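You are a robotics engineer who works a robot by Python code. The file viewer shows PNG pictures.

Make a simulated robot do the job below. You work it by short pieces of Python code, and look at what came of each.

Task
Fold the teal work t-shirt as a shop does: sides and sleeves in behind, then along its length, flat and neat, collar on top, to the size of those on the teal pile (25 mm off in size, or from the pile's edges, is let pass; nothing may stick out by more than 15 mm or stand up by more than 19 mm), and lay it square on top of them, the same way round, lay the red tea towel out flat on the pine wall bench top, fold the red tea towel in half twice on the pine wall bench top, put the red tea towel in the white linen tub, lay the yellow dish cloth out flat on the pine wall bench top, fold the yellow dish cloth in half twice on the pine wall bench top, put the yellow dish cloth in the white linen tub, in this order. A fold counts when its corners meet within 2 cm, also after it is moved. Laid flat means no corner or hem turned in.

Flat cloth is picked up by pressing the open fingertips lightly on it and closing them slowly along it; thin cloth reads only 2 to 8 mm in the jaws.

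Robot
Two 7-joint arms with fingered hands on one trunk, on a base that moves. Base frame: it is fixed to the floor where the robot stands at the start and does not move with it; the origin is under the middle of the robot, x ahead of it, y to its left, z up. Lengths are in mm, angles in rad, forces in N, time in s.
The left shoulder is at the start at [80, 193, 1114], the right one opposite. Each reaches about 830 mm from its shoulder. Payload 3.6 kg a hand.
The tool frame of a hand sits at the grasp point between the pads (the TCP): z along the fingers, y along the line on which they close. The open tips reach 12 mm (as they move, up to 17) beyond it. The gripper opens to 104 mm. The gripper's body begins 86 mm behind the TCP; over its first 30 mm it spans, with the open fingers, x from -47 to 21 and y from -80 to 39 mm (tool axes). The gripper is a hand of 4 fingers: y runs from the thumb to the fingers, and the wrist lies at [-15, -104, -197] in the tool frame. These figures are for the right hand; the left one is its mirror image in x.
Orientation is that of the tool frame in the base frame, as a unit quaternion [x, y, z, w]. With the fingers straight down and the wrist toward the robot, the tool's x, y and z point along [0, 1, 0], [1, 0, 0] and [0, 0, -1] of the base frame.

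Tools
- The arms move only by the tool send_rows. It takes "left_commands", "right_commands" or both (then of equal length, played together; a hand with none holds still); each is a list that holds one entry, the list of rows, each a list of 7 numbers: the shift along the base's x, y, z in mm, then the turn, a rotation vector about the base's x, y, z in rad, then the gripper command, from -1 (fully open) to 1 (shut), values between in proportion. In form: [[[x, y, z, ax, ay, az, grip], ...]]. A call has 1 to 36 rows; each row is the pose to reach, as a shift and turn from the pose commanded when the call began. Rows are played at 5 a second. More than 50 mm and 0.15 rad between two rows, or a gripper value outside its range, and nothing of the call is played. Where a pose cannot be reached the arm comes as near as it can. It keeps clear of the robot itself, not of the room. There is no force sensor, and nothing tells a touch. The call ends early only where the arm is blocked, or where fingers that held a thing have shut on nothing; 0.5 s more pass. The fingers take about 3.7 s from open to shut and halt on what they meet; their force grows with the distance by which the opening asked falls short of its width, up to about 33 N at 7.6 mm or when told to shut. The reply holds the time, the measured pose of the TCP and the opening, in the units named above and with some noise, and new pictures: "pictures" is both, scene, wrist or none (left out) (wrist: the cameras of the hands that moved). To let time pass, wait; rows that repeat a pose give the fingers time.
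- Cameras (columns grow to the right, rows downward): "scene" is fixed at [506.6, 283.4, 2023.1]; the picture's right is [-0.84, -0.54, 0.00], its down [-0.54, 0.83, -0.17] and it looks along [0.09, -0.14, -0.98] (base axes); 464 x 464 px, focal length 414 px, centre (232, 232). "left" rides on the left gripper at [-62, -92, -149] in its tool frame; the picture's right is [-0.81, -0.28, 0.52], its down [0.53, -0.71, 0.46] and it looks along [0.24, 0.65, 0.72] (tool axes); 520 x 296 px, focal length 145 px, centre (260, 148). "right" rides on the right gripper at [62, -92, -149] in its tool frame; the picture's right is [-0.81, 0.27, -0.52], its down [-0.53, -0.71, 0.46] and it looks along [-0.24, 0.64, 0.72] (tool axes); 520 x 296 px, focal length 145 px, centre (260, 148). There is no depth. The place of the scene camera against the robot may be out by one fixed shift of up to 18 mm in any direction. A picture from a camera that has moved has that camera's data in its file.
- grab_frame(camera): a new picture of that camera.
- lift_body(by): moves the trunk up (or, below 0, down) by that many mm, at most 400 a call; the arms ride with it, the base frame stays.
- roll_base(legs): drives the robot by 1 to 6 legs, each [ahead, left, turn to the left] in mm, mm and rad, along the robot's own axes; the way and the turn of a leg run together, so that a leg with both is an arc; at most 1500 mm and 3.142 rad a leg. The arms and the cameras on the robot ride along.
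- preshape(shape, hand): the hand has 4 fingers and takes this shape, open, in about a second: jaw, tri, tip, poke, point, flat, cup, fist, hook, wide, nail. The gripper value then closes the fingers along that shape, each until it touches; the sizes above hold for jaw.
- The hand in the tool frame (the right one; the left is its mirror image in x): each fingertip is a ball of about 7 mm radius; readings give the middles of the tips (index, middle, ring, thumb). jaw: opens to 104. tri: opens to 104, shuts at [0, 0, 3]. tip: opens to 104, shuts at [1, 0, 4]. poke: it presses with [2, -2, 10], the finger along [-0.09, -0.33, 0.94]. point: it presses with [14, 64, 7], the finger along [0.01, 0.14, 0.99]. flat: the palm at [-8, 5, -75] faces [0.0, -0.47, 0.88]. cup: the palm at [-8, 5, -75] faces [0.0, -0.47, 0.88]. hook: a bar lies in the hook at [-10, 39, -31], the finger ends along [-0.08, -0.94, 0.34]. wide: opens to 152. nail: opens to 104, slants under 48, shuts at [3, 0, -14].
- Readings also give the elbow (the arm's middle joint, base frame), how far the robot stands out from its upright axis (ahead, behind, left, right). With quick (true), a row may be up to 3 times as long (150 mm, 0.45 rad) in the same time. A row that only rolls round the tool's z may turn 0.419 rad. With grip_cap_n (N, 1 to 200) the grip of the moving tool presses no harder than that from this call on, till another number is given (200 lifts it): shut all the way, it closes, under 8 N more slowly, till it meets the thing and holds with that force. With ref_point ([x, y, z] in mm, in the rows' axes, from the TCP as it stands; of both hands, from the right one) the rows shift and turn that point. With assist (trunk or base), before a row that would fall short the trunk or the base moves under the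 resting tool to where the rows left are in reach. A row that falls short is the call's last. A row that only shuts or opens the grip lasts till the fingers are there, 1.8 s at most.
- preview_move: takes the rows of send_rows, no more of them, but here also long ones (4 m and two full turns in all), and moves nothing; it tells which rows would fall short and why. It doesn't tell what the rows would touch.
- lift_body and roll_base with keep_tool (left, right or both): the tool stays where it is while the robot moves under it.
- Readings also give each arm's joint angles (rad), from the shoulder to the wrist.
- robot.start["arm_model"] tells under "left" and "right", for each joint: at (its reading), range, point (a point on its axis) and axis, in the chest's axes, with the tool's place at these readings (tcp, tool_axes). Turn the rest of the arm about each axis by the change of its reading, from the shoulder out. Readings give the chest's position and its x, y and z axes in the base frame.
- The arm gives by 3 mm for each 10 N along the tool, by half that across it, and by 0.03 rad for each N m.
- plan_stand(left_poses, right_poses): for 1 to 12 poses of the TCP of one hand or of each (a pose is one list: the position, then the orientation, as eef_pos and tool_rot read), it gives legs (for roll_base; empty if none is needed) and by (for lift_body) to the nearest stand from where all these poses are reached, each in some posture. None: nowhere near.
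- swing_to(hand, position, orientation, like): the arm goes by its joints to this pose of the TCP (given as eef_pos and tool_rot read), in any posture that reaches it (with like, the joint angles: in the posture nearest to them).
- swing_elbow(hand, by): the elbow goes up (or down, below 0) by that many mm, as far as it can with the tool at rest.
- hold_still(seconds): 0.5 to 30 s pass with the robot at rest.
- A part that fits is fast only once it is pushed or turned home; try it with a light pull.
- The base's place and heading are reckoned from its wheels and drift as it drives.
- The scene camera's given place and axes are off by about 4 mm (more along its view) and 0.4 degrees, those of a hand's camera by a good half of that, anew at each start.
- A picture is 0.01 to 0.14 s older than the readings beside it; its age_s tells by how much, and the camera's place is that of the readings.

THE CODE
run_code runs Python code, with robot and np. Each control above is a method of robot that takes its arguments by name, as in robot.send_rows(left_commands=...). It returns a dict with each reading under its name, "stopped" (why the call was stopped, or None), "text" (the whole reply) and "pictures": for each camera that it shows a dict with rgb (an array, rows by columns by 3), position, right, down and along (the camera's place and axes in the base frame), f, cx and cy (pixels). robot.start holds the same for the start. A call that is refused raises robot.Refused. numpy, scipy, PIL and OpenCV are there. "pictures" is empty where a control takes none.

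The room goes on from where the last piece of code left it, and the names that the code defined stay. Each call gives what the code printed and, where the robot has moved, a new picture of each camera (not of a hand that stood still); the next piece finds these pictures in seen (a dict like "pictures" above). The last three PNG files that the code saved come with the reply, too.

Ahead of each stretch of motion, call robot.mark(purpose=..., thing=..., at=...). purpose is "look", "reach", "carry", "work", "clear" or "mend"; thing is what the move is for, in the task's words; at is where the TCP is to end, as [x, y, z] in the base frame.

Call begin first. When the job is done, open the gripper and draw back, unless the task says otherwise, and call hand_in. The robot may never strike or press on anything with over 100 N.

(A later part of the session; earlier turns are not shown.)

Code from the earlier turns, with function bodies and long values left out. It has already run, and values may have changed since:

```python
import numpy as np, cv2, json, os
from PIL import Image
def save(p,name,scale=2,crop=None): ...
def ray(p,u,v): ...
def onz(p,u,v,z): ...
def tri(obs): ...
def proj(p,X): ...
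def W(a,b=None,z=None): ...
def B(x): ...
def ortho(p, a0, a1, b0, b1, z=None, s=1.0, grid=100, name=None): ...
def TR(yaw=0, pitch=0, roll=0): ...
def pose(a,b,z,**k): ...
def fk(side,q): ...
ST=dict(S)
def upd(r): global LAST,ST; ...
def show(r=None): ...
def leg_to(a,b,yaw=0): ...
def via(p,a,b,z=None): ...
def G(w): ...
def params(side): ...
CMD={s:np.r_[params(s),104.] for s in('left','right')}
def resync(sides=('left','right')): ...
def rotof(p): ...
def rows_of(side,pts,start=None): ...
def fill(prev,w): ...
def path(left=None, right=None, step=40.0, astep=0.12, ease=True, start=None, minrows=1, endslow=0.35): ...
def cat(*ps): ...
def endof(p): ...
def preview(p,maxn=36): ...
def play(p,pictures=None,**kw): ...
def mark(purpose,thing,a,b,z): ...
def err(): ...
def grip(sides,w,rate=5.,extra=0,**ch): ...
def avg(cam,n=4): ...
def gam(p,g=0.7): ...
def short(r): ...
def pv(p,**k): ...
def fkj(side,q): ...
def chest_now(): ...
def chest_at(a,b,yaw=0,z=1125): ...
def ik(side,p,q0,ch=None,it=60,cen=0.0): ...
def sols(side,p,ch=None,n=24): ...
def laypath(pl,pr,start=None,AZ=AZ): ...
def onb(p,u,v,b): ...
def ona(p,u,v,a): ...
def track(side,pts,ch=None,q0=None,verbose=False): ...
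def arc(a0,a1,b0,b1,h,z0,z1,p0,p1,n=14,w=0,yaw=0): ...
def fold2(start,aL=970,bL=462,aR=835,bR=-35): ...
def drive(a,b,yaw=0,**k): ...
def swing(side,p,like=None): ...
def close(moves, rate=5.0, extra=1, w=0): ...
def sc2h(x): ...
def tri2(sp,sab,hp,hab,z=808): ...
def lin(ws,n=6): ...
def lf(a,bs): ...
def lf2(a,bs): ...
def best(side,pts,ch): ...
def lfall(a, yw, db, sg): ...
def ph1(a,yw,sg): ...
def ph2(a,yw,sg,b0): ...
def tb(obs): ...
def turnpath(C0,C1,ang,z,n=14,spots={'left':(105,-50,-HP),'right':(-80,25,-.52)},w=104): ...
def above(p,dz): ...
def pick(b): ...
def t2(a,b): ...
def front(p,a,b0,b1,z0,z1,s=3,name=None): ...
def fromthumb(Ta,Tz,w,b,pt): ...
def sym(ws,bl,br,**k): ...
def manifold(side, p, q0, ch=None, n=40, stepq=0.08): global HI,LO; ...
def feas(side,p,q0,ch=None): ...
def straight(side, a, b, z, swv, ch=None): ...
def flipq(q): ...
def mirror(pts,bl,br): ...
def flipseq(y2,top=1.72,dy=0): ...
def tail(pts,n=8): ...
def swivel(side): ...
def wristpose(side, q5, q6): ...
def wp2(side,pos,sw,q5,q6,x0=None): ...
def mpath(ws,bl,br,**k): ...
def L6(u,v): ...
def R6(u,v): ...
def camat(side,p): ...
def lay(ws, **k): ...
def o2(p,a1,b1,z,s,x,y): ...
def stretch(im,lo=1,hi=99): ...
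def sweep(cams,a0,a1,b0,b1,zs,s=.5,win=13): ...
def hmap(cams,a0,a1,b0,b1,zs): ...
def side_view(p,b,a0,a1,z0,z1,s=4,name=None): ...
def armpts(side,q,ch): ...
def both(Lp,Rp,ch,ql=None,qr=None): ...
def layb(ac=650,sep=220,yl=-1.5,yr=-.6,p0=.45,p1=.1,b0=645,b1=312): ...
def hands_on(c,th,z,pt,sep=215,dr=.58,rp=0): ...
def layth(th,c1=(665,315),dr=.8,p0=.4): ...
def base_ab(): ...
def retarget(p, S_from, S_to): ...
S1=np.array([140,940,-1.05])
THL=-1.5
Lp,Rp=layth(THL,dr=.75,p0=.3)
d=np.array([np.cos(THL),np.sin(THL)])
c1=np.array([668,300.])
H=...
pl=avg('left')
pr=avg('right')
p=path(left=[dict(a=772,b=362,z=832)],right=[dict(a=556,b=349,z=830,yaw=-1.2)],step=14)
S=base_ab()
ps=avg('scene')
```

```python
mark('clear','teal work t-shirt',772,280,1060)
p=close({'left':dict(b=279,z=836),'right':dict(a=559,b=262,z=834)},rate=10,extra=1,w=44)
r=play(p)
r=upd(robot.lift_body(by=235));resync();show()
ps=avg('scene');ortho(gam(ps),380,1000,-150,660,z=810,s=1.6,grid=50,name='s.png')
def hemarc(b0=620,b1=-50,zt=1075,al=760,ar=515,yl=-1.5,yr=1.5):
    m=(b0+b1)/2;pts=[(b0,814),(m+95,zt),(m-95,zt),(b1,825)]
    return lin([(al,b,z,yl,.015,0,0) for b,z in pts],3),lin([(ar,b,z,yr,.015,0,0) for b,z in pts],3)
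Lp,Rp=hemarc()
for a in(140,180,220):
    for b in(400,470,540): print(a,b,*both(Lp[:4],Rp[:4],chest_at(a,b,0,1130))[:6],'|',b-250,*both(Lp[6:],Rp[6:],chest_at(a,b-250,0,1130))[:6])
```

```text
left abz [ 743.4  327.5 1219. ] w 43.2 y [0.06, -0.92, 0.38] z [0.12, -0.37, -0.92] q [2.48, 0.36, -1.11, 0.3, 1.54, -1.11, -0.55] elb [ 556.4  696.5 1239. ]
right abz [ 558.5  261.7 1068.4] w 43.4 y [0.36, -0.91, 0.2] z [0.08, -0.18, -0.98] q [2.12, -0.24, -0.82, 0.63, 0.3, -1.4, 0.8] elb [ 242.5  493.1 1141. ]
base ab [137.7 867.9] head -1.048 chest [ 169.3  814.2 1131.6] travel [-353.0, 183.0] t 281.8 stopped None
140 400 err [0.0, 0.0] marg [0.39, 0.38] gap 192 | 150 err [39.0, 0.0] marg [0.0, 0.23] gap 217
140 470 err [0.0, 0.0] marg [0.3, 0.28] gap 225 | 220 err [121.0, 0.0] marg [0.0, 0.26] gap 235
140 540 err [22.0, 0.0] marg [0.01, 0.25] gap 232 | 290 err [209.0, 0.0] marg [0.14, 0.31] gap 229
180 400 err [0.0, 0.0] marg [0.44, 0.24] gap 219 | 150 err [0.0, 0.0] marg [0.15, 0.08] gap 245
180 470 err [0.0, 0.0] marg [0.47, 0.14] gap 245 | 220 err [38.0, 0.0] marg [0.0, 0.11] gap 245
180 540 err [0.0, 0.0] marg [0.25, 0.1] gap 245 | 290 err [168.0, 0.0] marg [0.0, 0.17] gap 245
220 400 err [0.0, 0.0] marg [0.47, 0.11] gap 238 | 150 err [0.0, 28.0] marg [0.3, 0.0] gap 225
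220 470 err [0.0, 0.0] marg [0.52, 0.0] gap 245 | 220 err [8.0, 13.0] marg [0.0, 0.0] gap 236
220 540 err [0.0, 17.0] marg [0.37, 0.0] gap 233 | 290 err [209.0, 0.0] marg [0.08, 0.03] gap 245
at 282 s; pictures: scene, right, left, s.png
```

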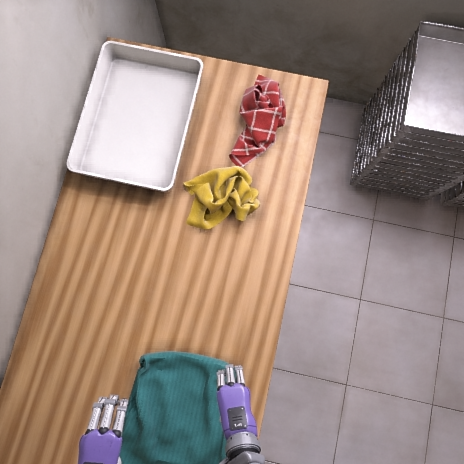

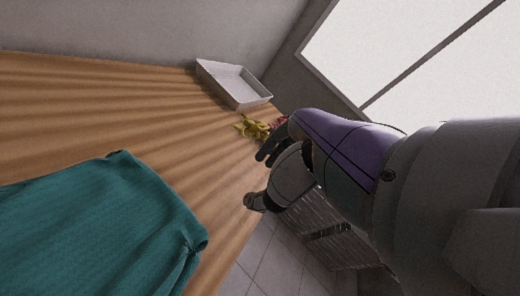

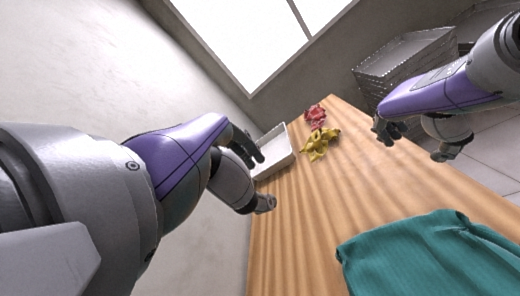

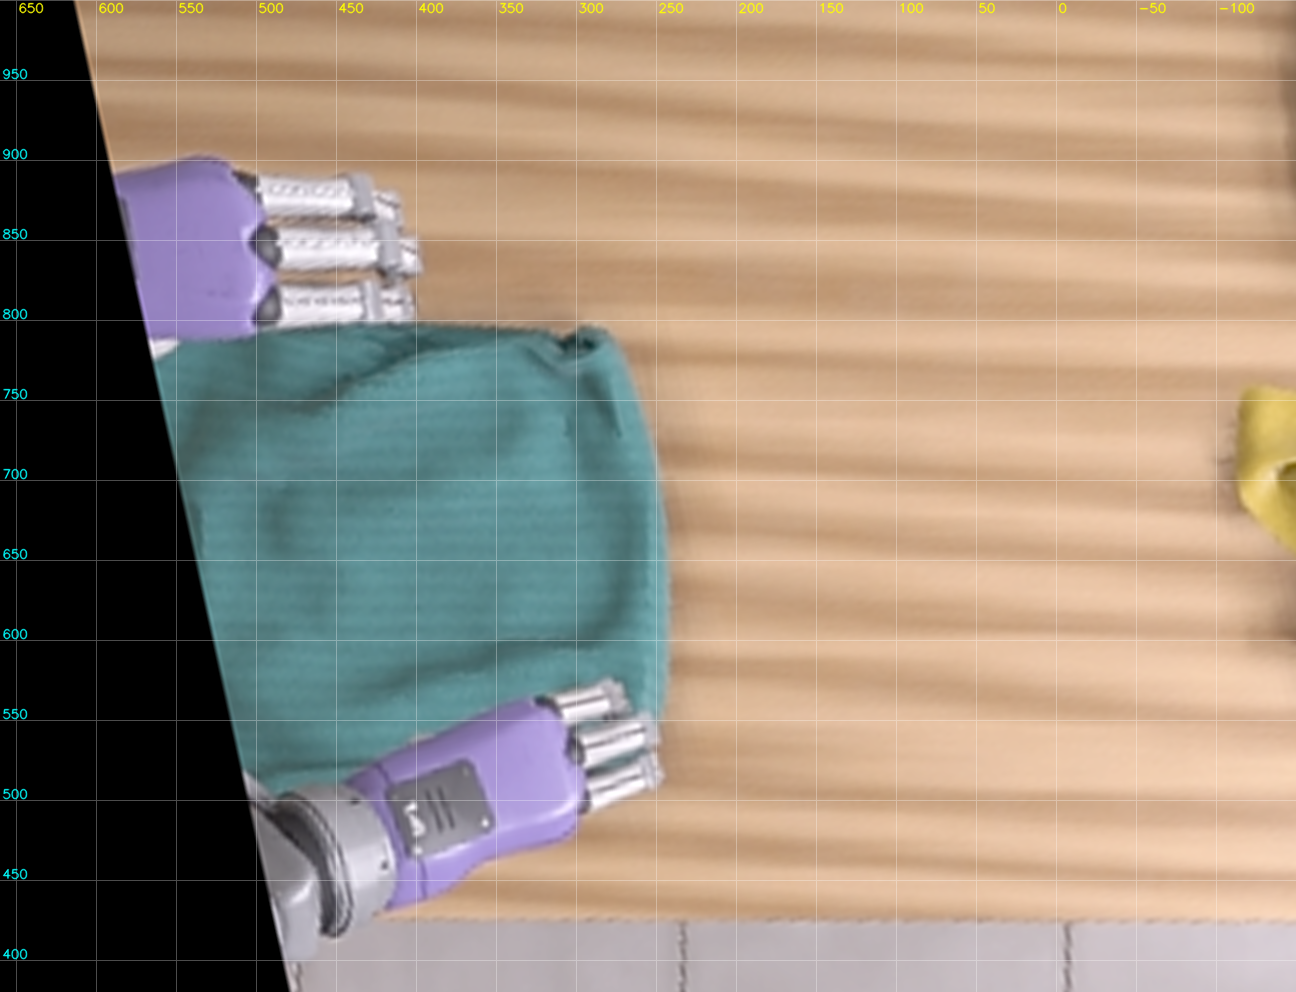

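```python
mark('mend','teal work t-shirt',760,640,960)
r=drive(165,430,0);show()
p=path(left=[dict(a=770,b=690,z=985,yaw=-1.2,pitch=.015,roll=0,w=44)],right=[dict(a=530,b=470,z=985,yaw=1.3,pitch=.015,roll=0,w=44)],step=40,astep=.14);print(pv(p))
```

```text
left abz [ 941.7  654.  1220. ] w 43.2 y [0.81, -0.44, 0.38] z [0.38, -0.1, -0.92] q [2.48, 0.35, -1.11, 0.3, 1.54, -1.11, -0.56] elb [ 529.4  692.8 1239. ]
right abz [ 898.8  462.5 1068.9] w 43.4 y [0.96, -0.19, 0.2] z [0.2, -0.03, -0.98] q [2.12, -0.24, -0.82, 0.63, 0.3, -1.4, 0.81] elb [ 533.9  319.2 1141. ]
base ab [164.1 430.6] head -0.04 chest [ 223.8  428.8 1131.6] travel [-354.0, 182.0] t 286.0 stopped None
13 rows: every row is in reach
at 286 s; pictures: scene, right, left
```

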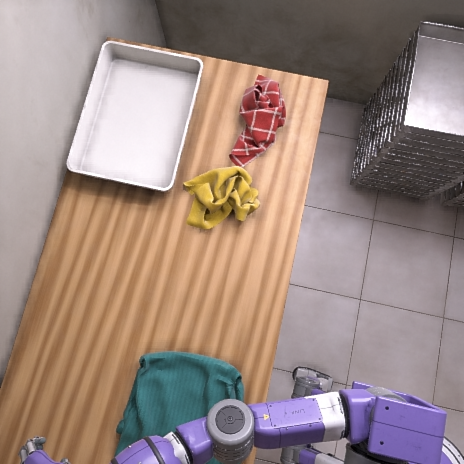

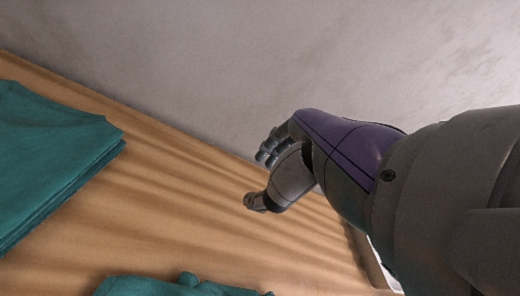

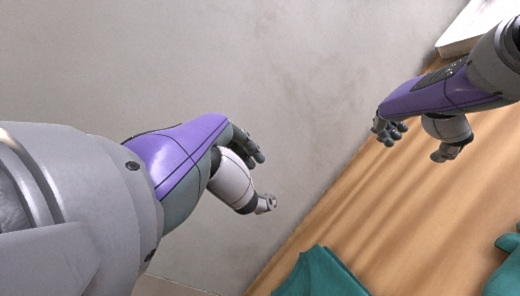

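```python
p=path(left=[dict(a=770,b=640,z=960,yaw=-1.3,pitch=.015,roll=0,w=44)],right=[dict(a=530,b=570,z=960,yaw=1.4,pitch=.015,roll=0,w=44)],step=40,astep=.14);print(pv(p))
r=play(p);show()
ps=avg('scene');pl=avg('left');pr=avg('right');save(gam(pl),'l.png',2);save(gam(pr),'r.png',2)
Image.fromarray(np.hstack([ortho(gam(c),400,900,220,760,z=810,s=1.6,grid=50) for c in(pl,pr)])).save('a.png')
```

```text
14 rows: every row is in reach
left abz [770.1 640.  959.5] w 43.2 y [0.26, -0.96, 0.01] z [0.01, -0.01, -1.0] q [1.91, 0.83, -1.08, 1.23, 1.83, -1.42, -0.9] elb [ 484.8  824.  1087. ]
right abz [529.1 570.6 959.8] w 43.4 y [0.17, 0.99, 0.02] z [0.0, 0.02, -1.0] q [1.69, 0.11, -1.06, 2.01, 1.16, -1.5, 0.23] elb [ 522.3  214.6 1005. ]
base ab [164.2 430.5] head -0.04 chest [ 223.5  428.8 1132.1] travel [-354.0, 182.0] t 289.2 stopped None
at 289 s; pictures: scene, right, left, l.png, r.png, a.png
```

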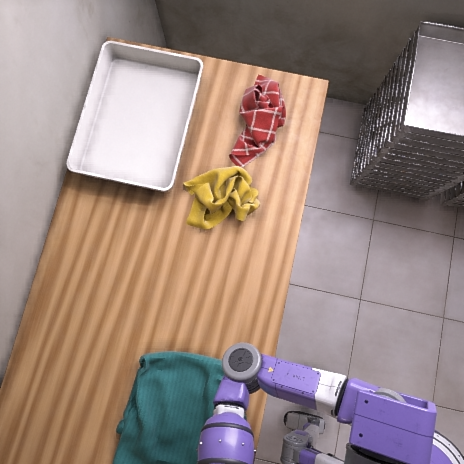

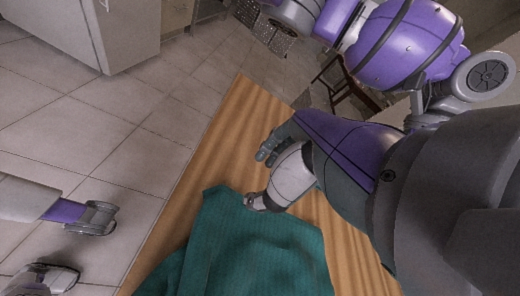

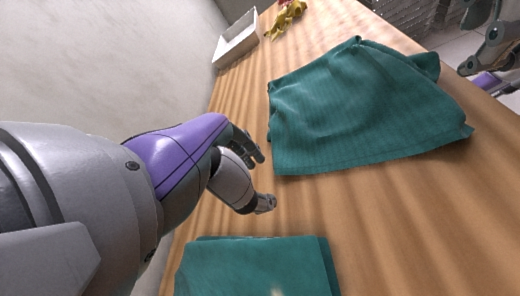

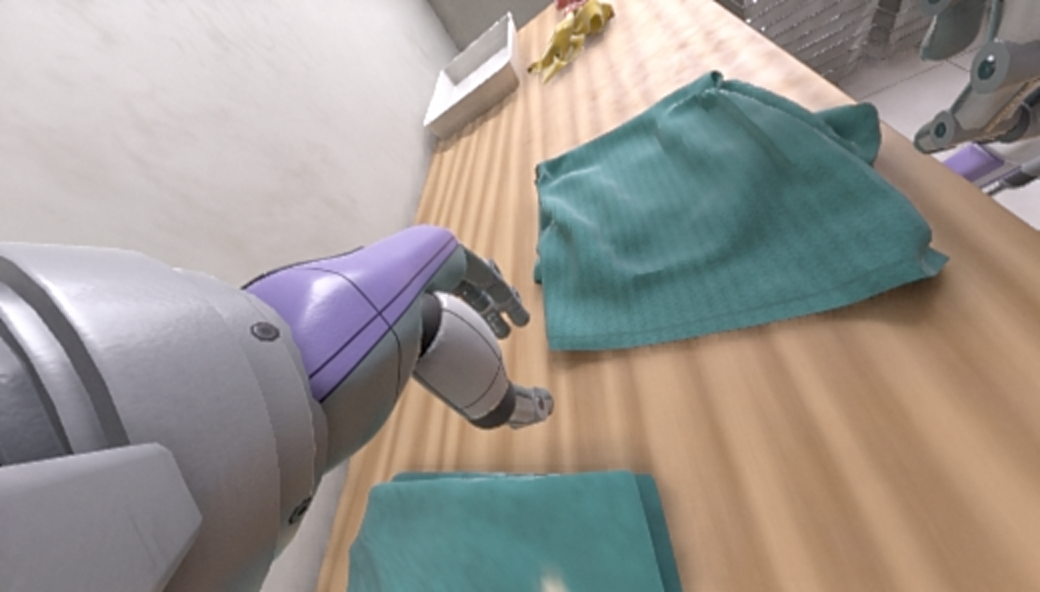

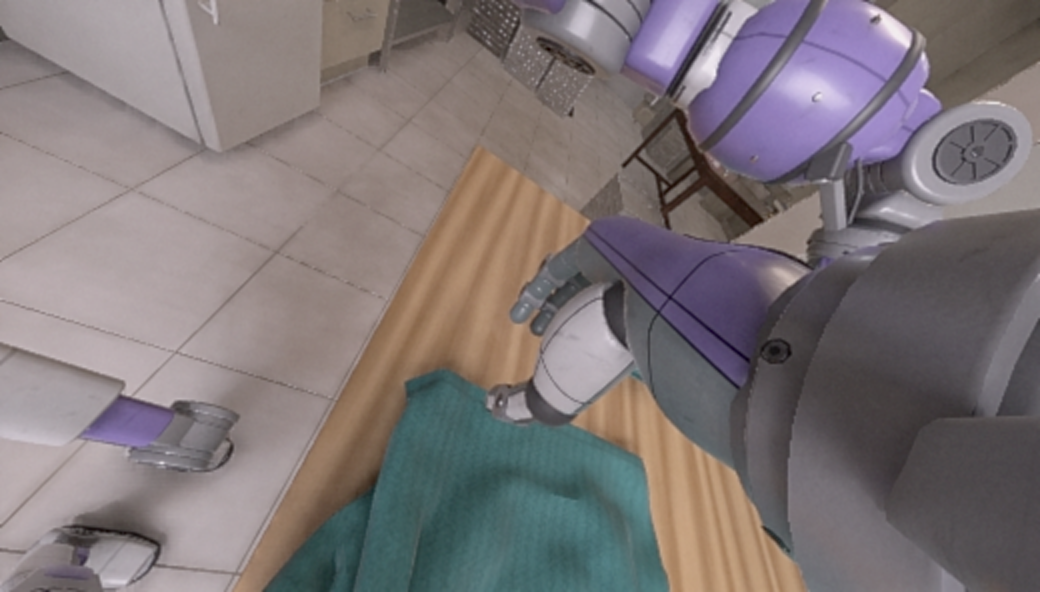

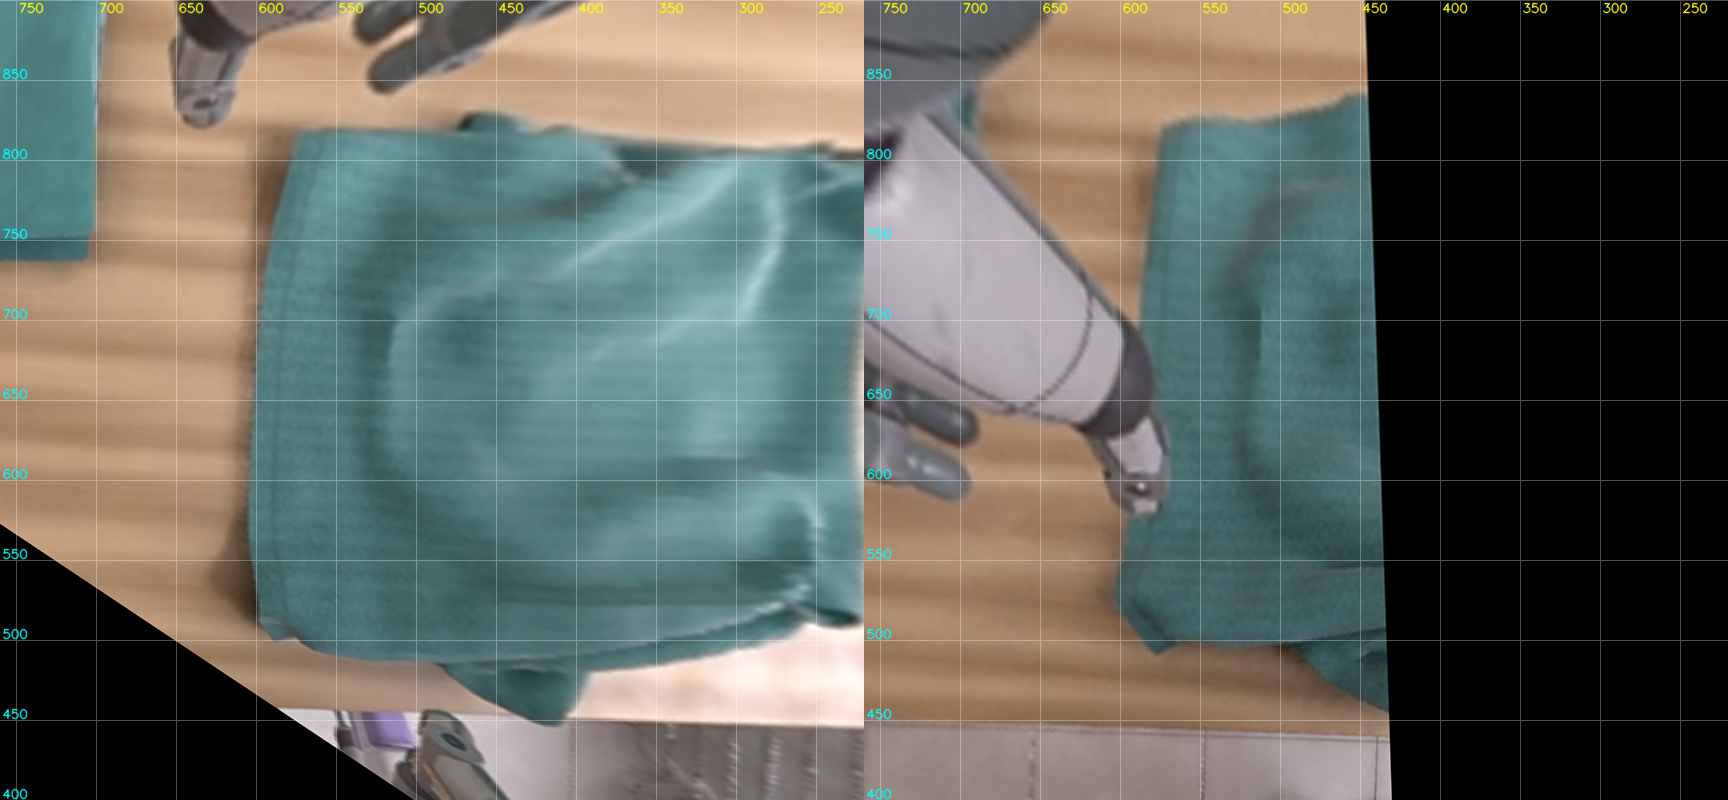

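```python
mark('mend','teal work t-shirt',786,549,813)
p1=path(left=[dict(a=786,b=552,z=850,yaw=-1.45,w=36),dict(b=549,z=825),dict(z=813)],right=[dict(a=522,b=571,z=850,yaw=1.57,w=36),dict(z=825),dict(z=813)],step=26)
print(pv(p1));r=play(p1);err()
p=close({'left':dict(a=788,b=532),'right':dict(b=554)},rate=5,extra=2,w=0)
r=play(p,grip_cap_n=20);err()
p=path(left=[dict(b=505,z=860)],right=[dict(b=525,z=860)],step=16);r=play(p);err()
pl=avg('left');pr=avg('right');save(gam(pl),'l.png',2);save(gam(pr),'r.png',2)
```

```text
9 rows: every row is in reach
left cmd [786. 549. 813.] [-1.45, 0.02, 0.0] err [-0.2 -0.5  2.6] [0.001, 0.001, 0.0] w 37.7 tips [[-5.9, 25.1, 3.5], [12.0, 25.0, 4.4], [27.3, 26.3, -0.2], [-0.5, -25.9, 3.6]]
right cmd [522. 571. 813.] [1.57, 0.01, 0.0] err [-0.5  0.3  2.5] [-0.004, 0.001, -0.001] w 36.1 tips [[5.6, 25.0, 4.8], [-11.0, 25.1, 4.3], [-26.9, 25.8, 1.4], [-0.4, -26.4, 3.0]]
left cmd [788. 532. 813.] [-1.45, 0.02, 0.0] err [0.4 1.1 2.5] [0.001, -0.0, 0.001] w 10.9 tips [[-5.9, 12.2, 3.1], [10.3, 11.5, 3.0], [28.3, 7.2, -0.5], [-2.0, -4.0, -0.3]]
right cmd [522. 554. 813.] [1.57, 0.01, 0.0] err [-0.3  0.5  1.6] [-0.004, 0.003, 0.001] w 9.1 tips [[6.4, 11.6, 4.3], [-10.5, 10.9, 3.0], [-28.3, 7.1, 1.9], [1.5, -4.7, 0.0]]
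left cmd [788. 505. 860.] [-1.45, 0.02, 0.0] err [-0.1  0.3  0. ] [0.001, -0.003, -0.001] w 6.2 tips [[-8.2, 10.9, 4.2], [10.9, 10.8, 4.6], [27.7, 6.1, 0.8], [-1.8, -3.7, 0.8]]
right cmd [522. 525. 860.] [1.57, 0.01, 0.0] err [-0.5 -0.1  0.4] [-0.004, 0.001, -0.001] w 8.6 tips [[4.1, 12.5, 3.6], [-11.6, 10.0, 3.2], [-28.3, 7.1, 1.9], [1.1, -3.9, -0.6]]
at 296 s; pictures: scene, right, left, l.png, r.png
```

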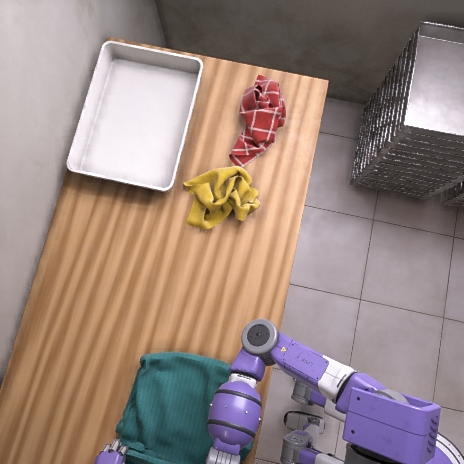

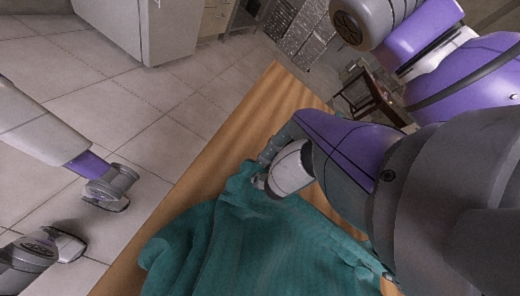

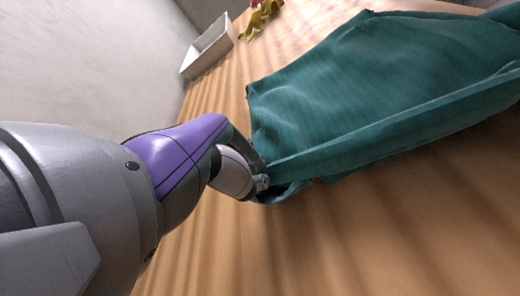

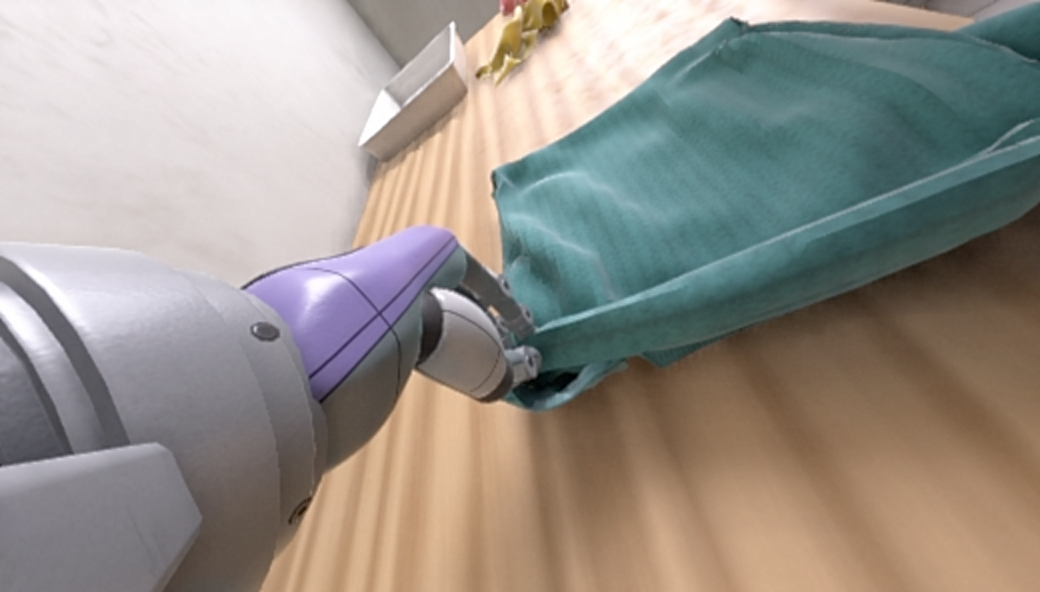

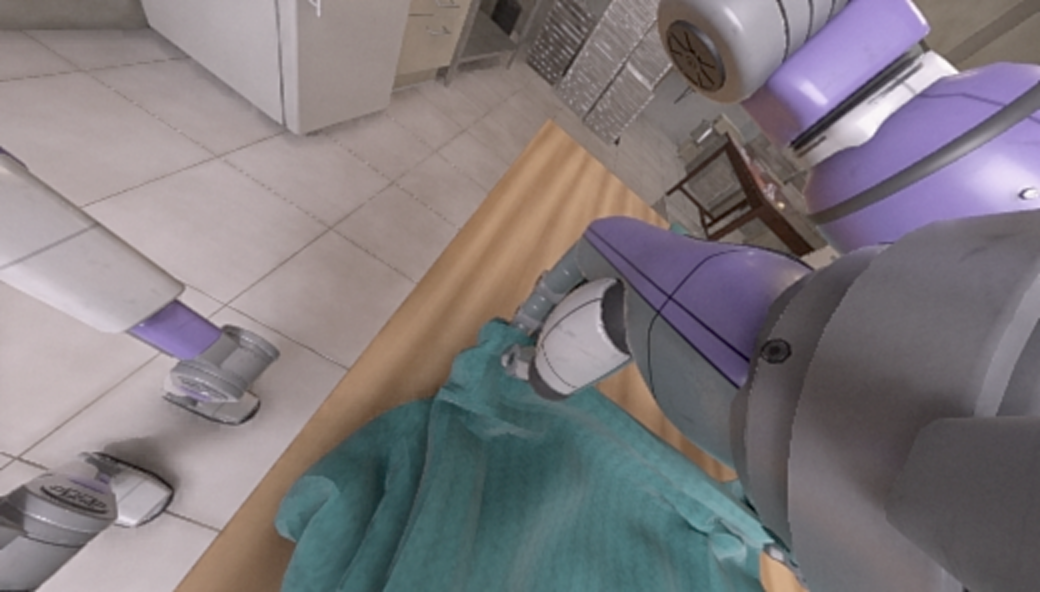

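```python
qL=np.array(ST['left_joint angles']);qR=np.array(ST['right_joint angles'])
pA=path(left=[dict(b=450,z=950,a=786),dict(b=385,z=1030,a=780)],right=[dict(b=460,z=950),dict(b=390,z=1030,a=518)],step=30);print(pv(pA))
for st in[(175,130,0),(190,130,0),(190,100,0),(190,130,-.15)]:
    Lp=lin([(790,85,1030,-1.45,.015,0,0),(790,-35,830,-1.35,.1,0,0)],4);Rp=lin([(528,85,1030,1.57,.015,0,0),(528,-35,830,1.5,.015,0,0)],4)
    print(st,*both(Lp,Rp,chest_at(*st,1132),qL,qR)[:6])
```

```text
9 rows: every row is in reach
(175, 130, 0) err [0.0, 0.0] marg [0.28, 0.16] gap 261
(190, 130, 0) err [0.0, 0.0] marg [0.34, 0.1] gap 261
(190, 100, 0) err [0.0, 0.0] marg [0.43, 0.1] gap 261
(190, 130, -0.15) err [0.0, 0.0] marg [0.53, 0.21] gap 261
at 296 s; pictures: scene
```

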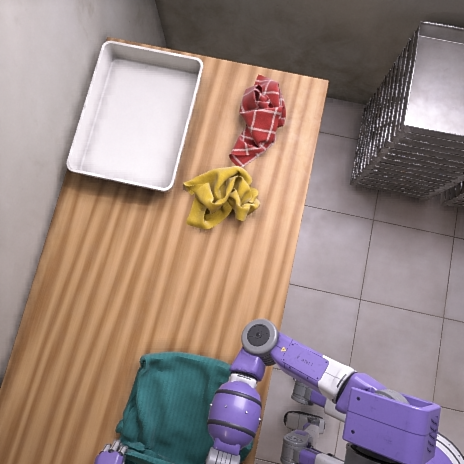

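```python
mark('mend','teal work t-shirt',790,-35,830)
r=play(pA);S=base_ab();r=drive(S[0]+10,S[1]-295,S[2]);show()
p=path(left=[dict(a=790,b=15,z=925),dict(b=-40,z=832,yaw=-1.4,pitch=.08)],right=[dict(a=528,b=10,z=925),dict(b=-50,z=832)],step=26);print(pv(p))
r=play(p);show()
ps=avg('scene');pl=avg('left');pr=avg('right');ortho(gam(ps),380,1000,-150,660,z=810,s=1.6,grid=50,name='s.png');save(gam(pl),'l.png',2);save(gam(pr),'r.png',2)
```

```text
left abz [ 785.6   93.9 1030. ] w 4.7 y [0.11, -0.99, 0.01] z [0.0, -0.01, -1.0] q [2.13, 0.24, -1.16, 0.97, 1.76, -1.4, -0.68] elb [ 568.6  365.9 1136. ]
right abz [ 524.1  101.6 1029.8] w 8.6 y [0.01, 1.0, 0.02] z [0.0, 0.02, -1.0] q [1.76, 0.62, -0.75, 2.22, 1.75, -1.57, -0.08] elb [ 483.6 -228.2 1047. ]
base ab [169.1 149. ] head -0.055 chest [ 230.   143.5 1131.7] travel [-354.0, 182.0] t 301.8 stopped None
12 rows: every row is in reach
left abz [789.9 -41.2 831.5] w 4.7 y [0.17, -0.98, 0.08] z [0.01, -0.08, -1.0] q [1.88, -0.14, -1.37, 0.53, 1.79, -0.96, -0.88] elb [ 550.4  246.7 1054. ]
right abz [528.3 -50.7 832.1] w 8.6 y [0.01, 1.0, 0.02] z [0.0, 0.02, -1.0] q [1.04, 1.14, -0.63, 2.15, 1.7, -1.24, -0.87] elb [ 310.9 -332.  1004. ]
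base ab [169.3 148.8] head -0.055 chest [ 230.1  142.8 1131.2] travel [-354.0, 182.0] t 304.7 stopped None
at 305 s; pictures: scene, right, left, s.png, l.png, r.png
```

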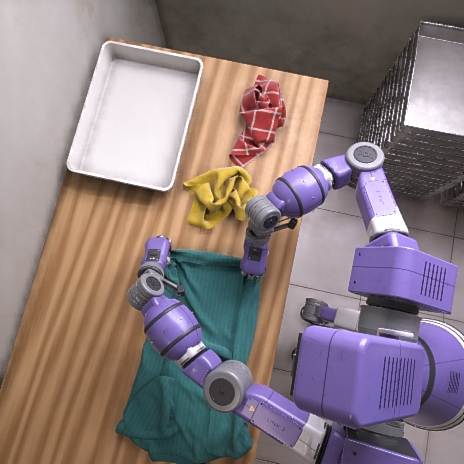

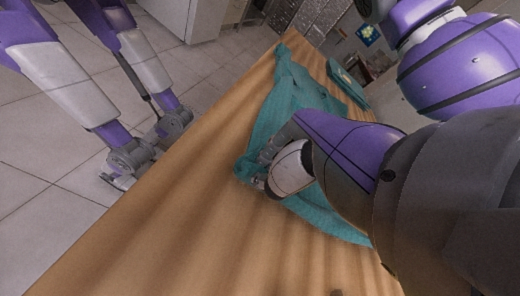

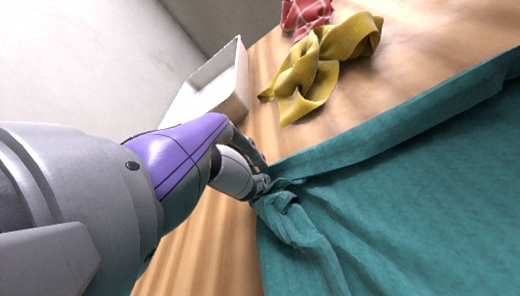

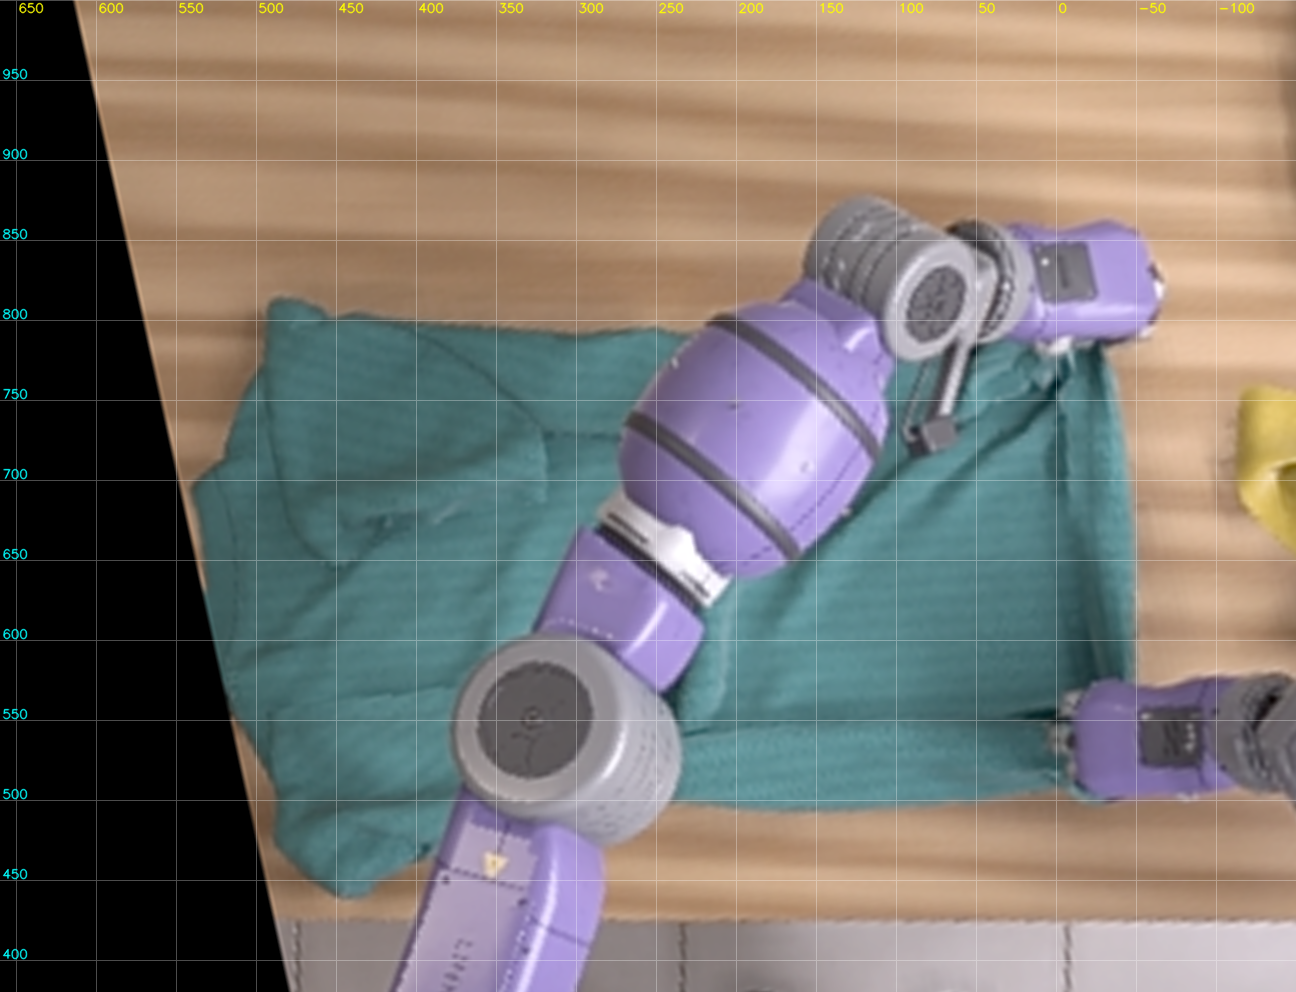

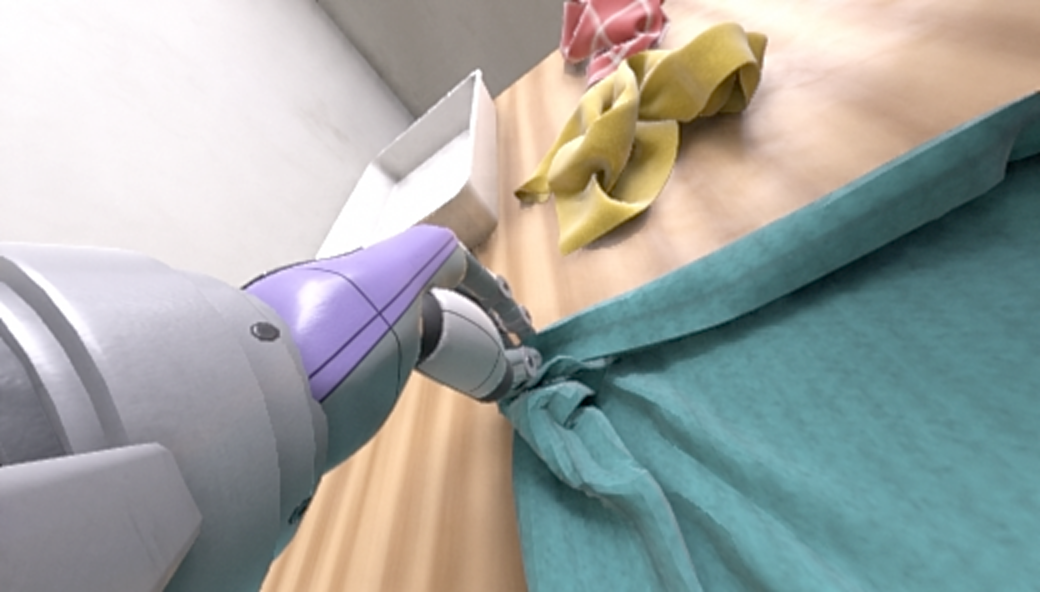

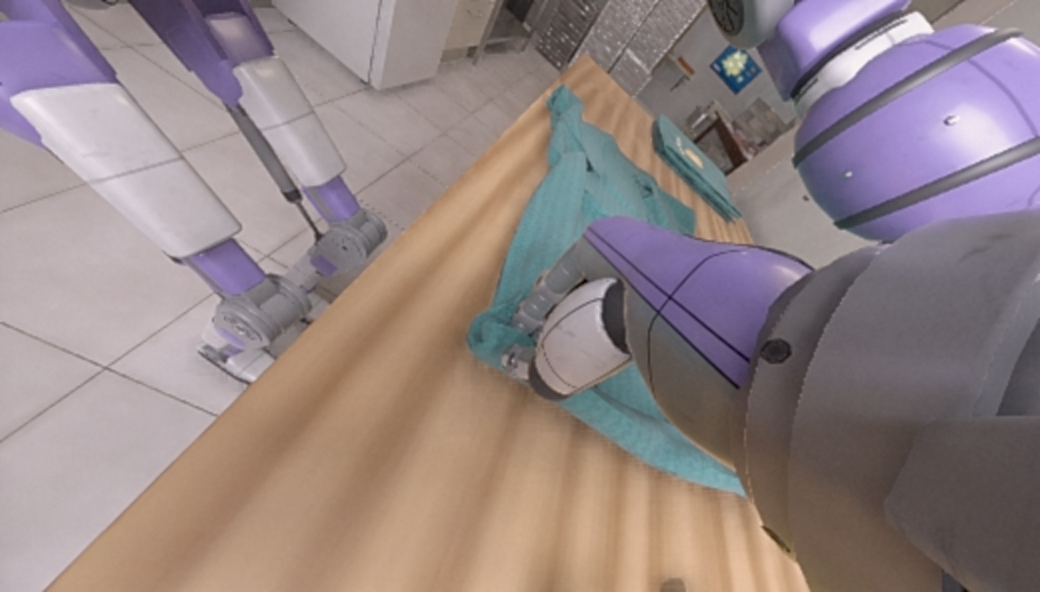

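```python
mark('clear','teal work t-shirt',560,420,1020)
p1=close({'left':dict(b=-60,z=826),'right':dict(b=-68,z=826)},rate=10,extra=1,w=44)
p2=path(left=[dict(b=-72,z=860),dict(a=740,b=40,z=960,yaw=-1.0,pitch=.1),dict(a=600,b=470,z=1010,yaw=-.1,pitch=.15)],right=[dict(b=-80,z=860),dict(a=535,b=-70,z=950,yaw=1.2,pitch=.05),dict(a=590,b=-10,z=1000,yaw=.5,pitch=.15)],start=endof(p1),step=40,astep=.14)
p=cat(p1,p2);print(pv(p));r=play(p);show()
ps=avg('scene',8);pl=avg('left');pr=avg('right');ortho(gam(ps),380,1000,-150,660,z=810,s=1.6,grid=50,name='s.png');save(gam(pl),'l.png',2);save(gam(pr),'r.png',2)
```

```text
25 rows: every row is in reach
left abz [ 599.7  469.6 1009.6] w 40.6 y [0.98, -0.1, 0.15] z [0.15, -0.02, -0.99] q [2.6, 1.8, -1.71, 2.38, 1.32, -1.2, 0.58] elb [ 237.2  645.9 1098. ]
right abz [ 590.   -10.3 1000.1] w 42.9 y [0.87, 0.47, 0.15] z [0.13, 0.07, -0.99] q [1.49, 1.03, -0.59, 2.47, 1.18, -1.46, 0.66] elb [ 378.5 -316.9 1038. ]
base ab [169.2 148.7] head -0.055 chest [ 229.9  142.8 1132. ] travel [-354.0, 182.0] t 310.6 stopped None
at 311 s; pictures: scene, right, left, s.png, l.png, r.png
```

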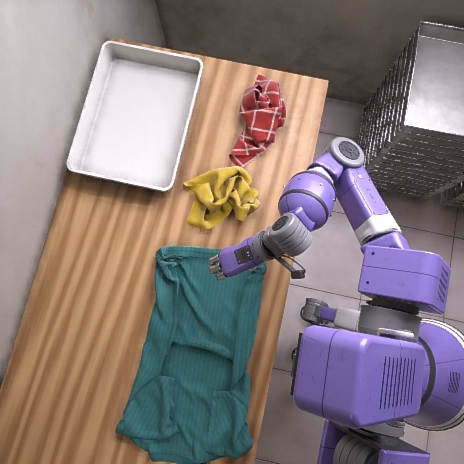

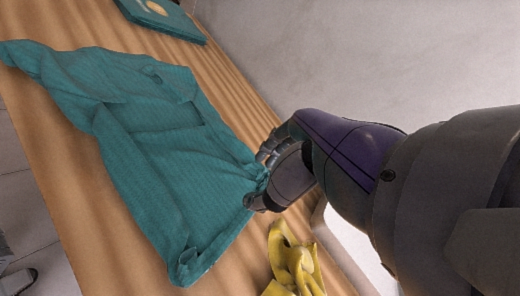

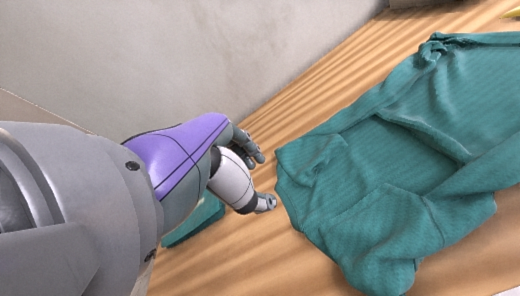

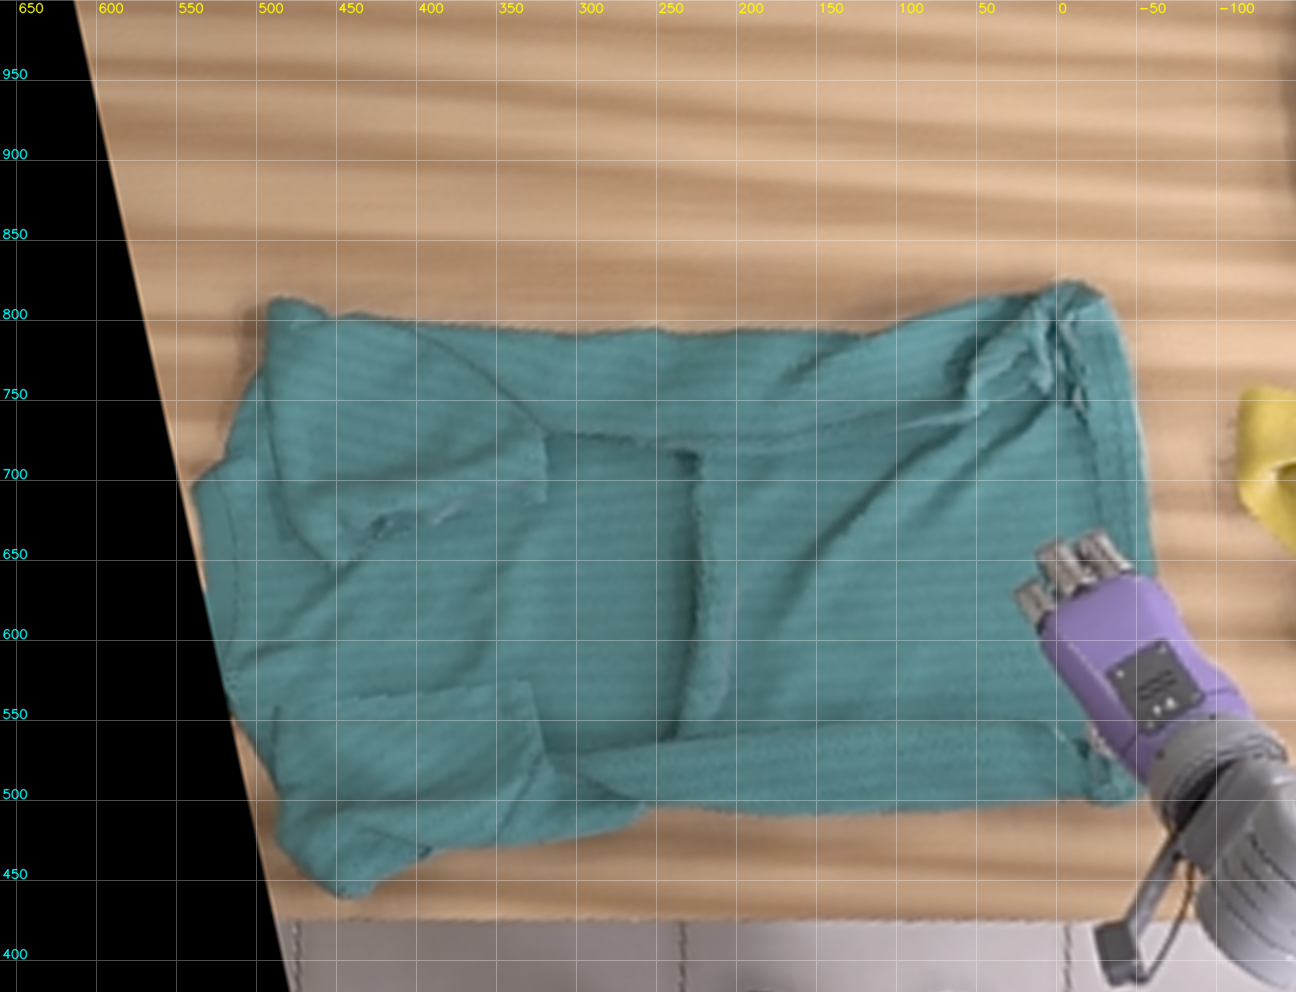

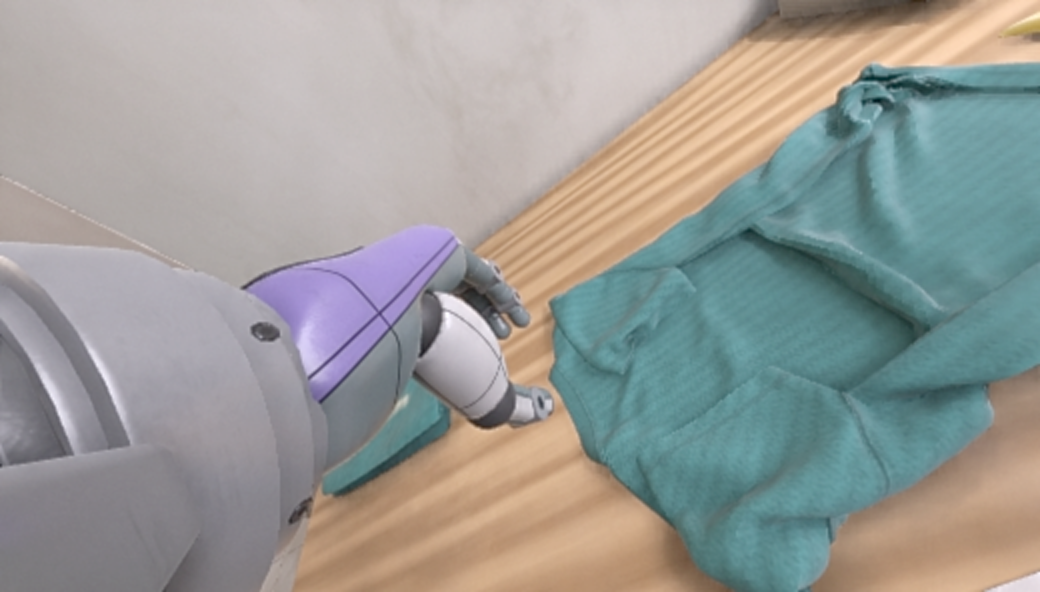

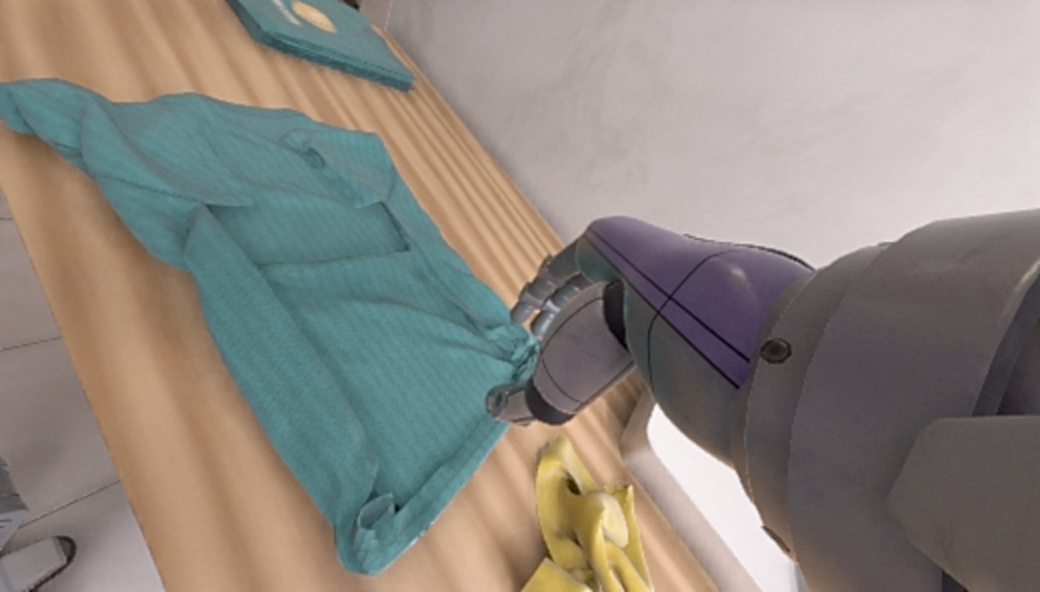

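```python
def offset(ps,ph,a0,a1,b0,b1,z=808,rng=30,mask=None):
    A=ortho(ps,a0-rng,a1+rng,b0-rng,b1+rng,z=z,s=1,grid=0).astype(np.float32);H=ortho(ph,a0,a1,b0,b1,z=z,s=1,grid=0).astype(np.float32)
    f=lambda im:cv2.GaussianBlur((im[...,0]-im[...,2])/(im.sum(2)+20),(0,0),2)
    m=cv2.matchTemplate(f(A),f(H),cv2.TM_CCOEFF_NORMED);i,j=np.unravel_index(m.argmax(),m.shape)
    return i-rng,j-rng,round(float(m.max()),2)   # hand frame = scene frame + (da, db)
print(offset(ps,pr,470,620,-90,150),offset(ps,pr,700,860,100,480),offset(ps,pl,720,860,50,500),offset(ps,pl,470,600,250,480))
Image.fromarray(np.vstack([ortho(gam(c),400,900,-150,660,z=808,s=1.2,grid=50) for c in(pl,pr)])).save('a.png')
```

```text
(np.int64(1), np.int64(-26), 0.91) (np.int64(13), np.int64(-17), 0.98) (np.int64(13), np.int64(-21), 0.97) (np.int64(12), np.int64(-15), 0.97)
at 311 s; pictures: a.png
```

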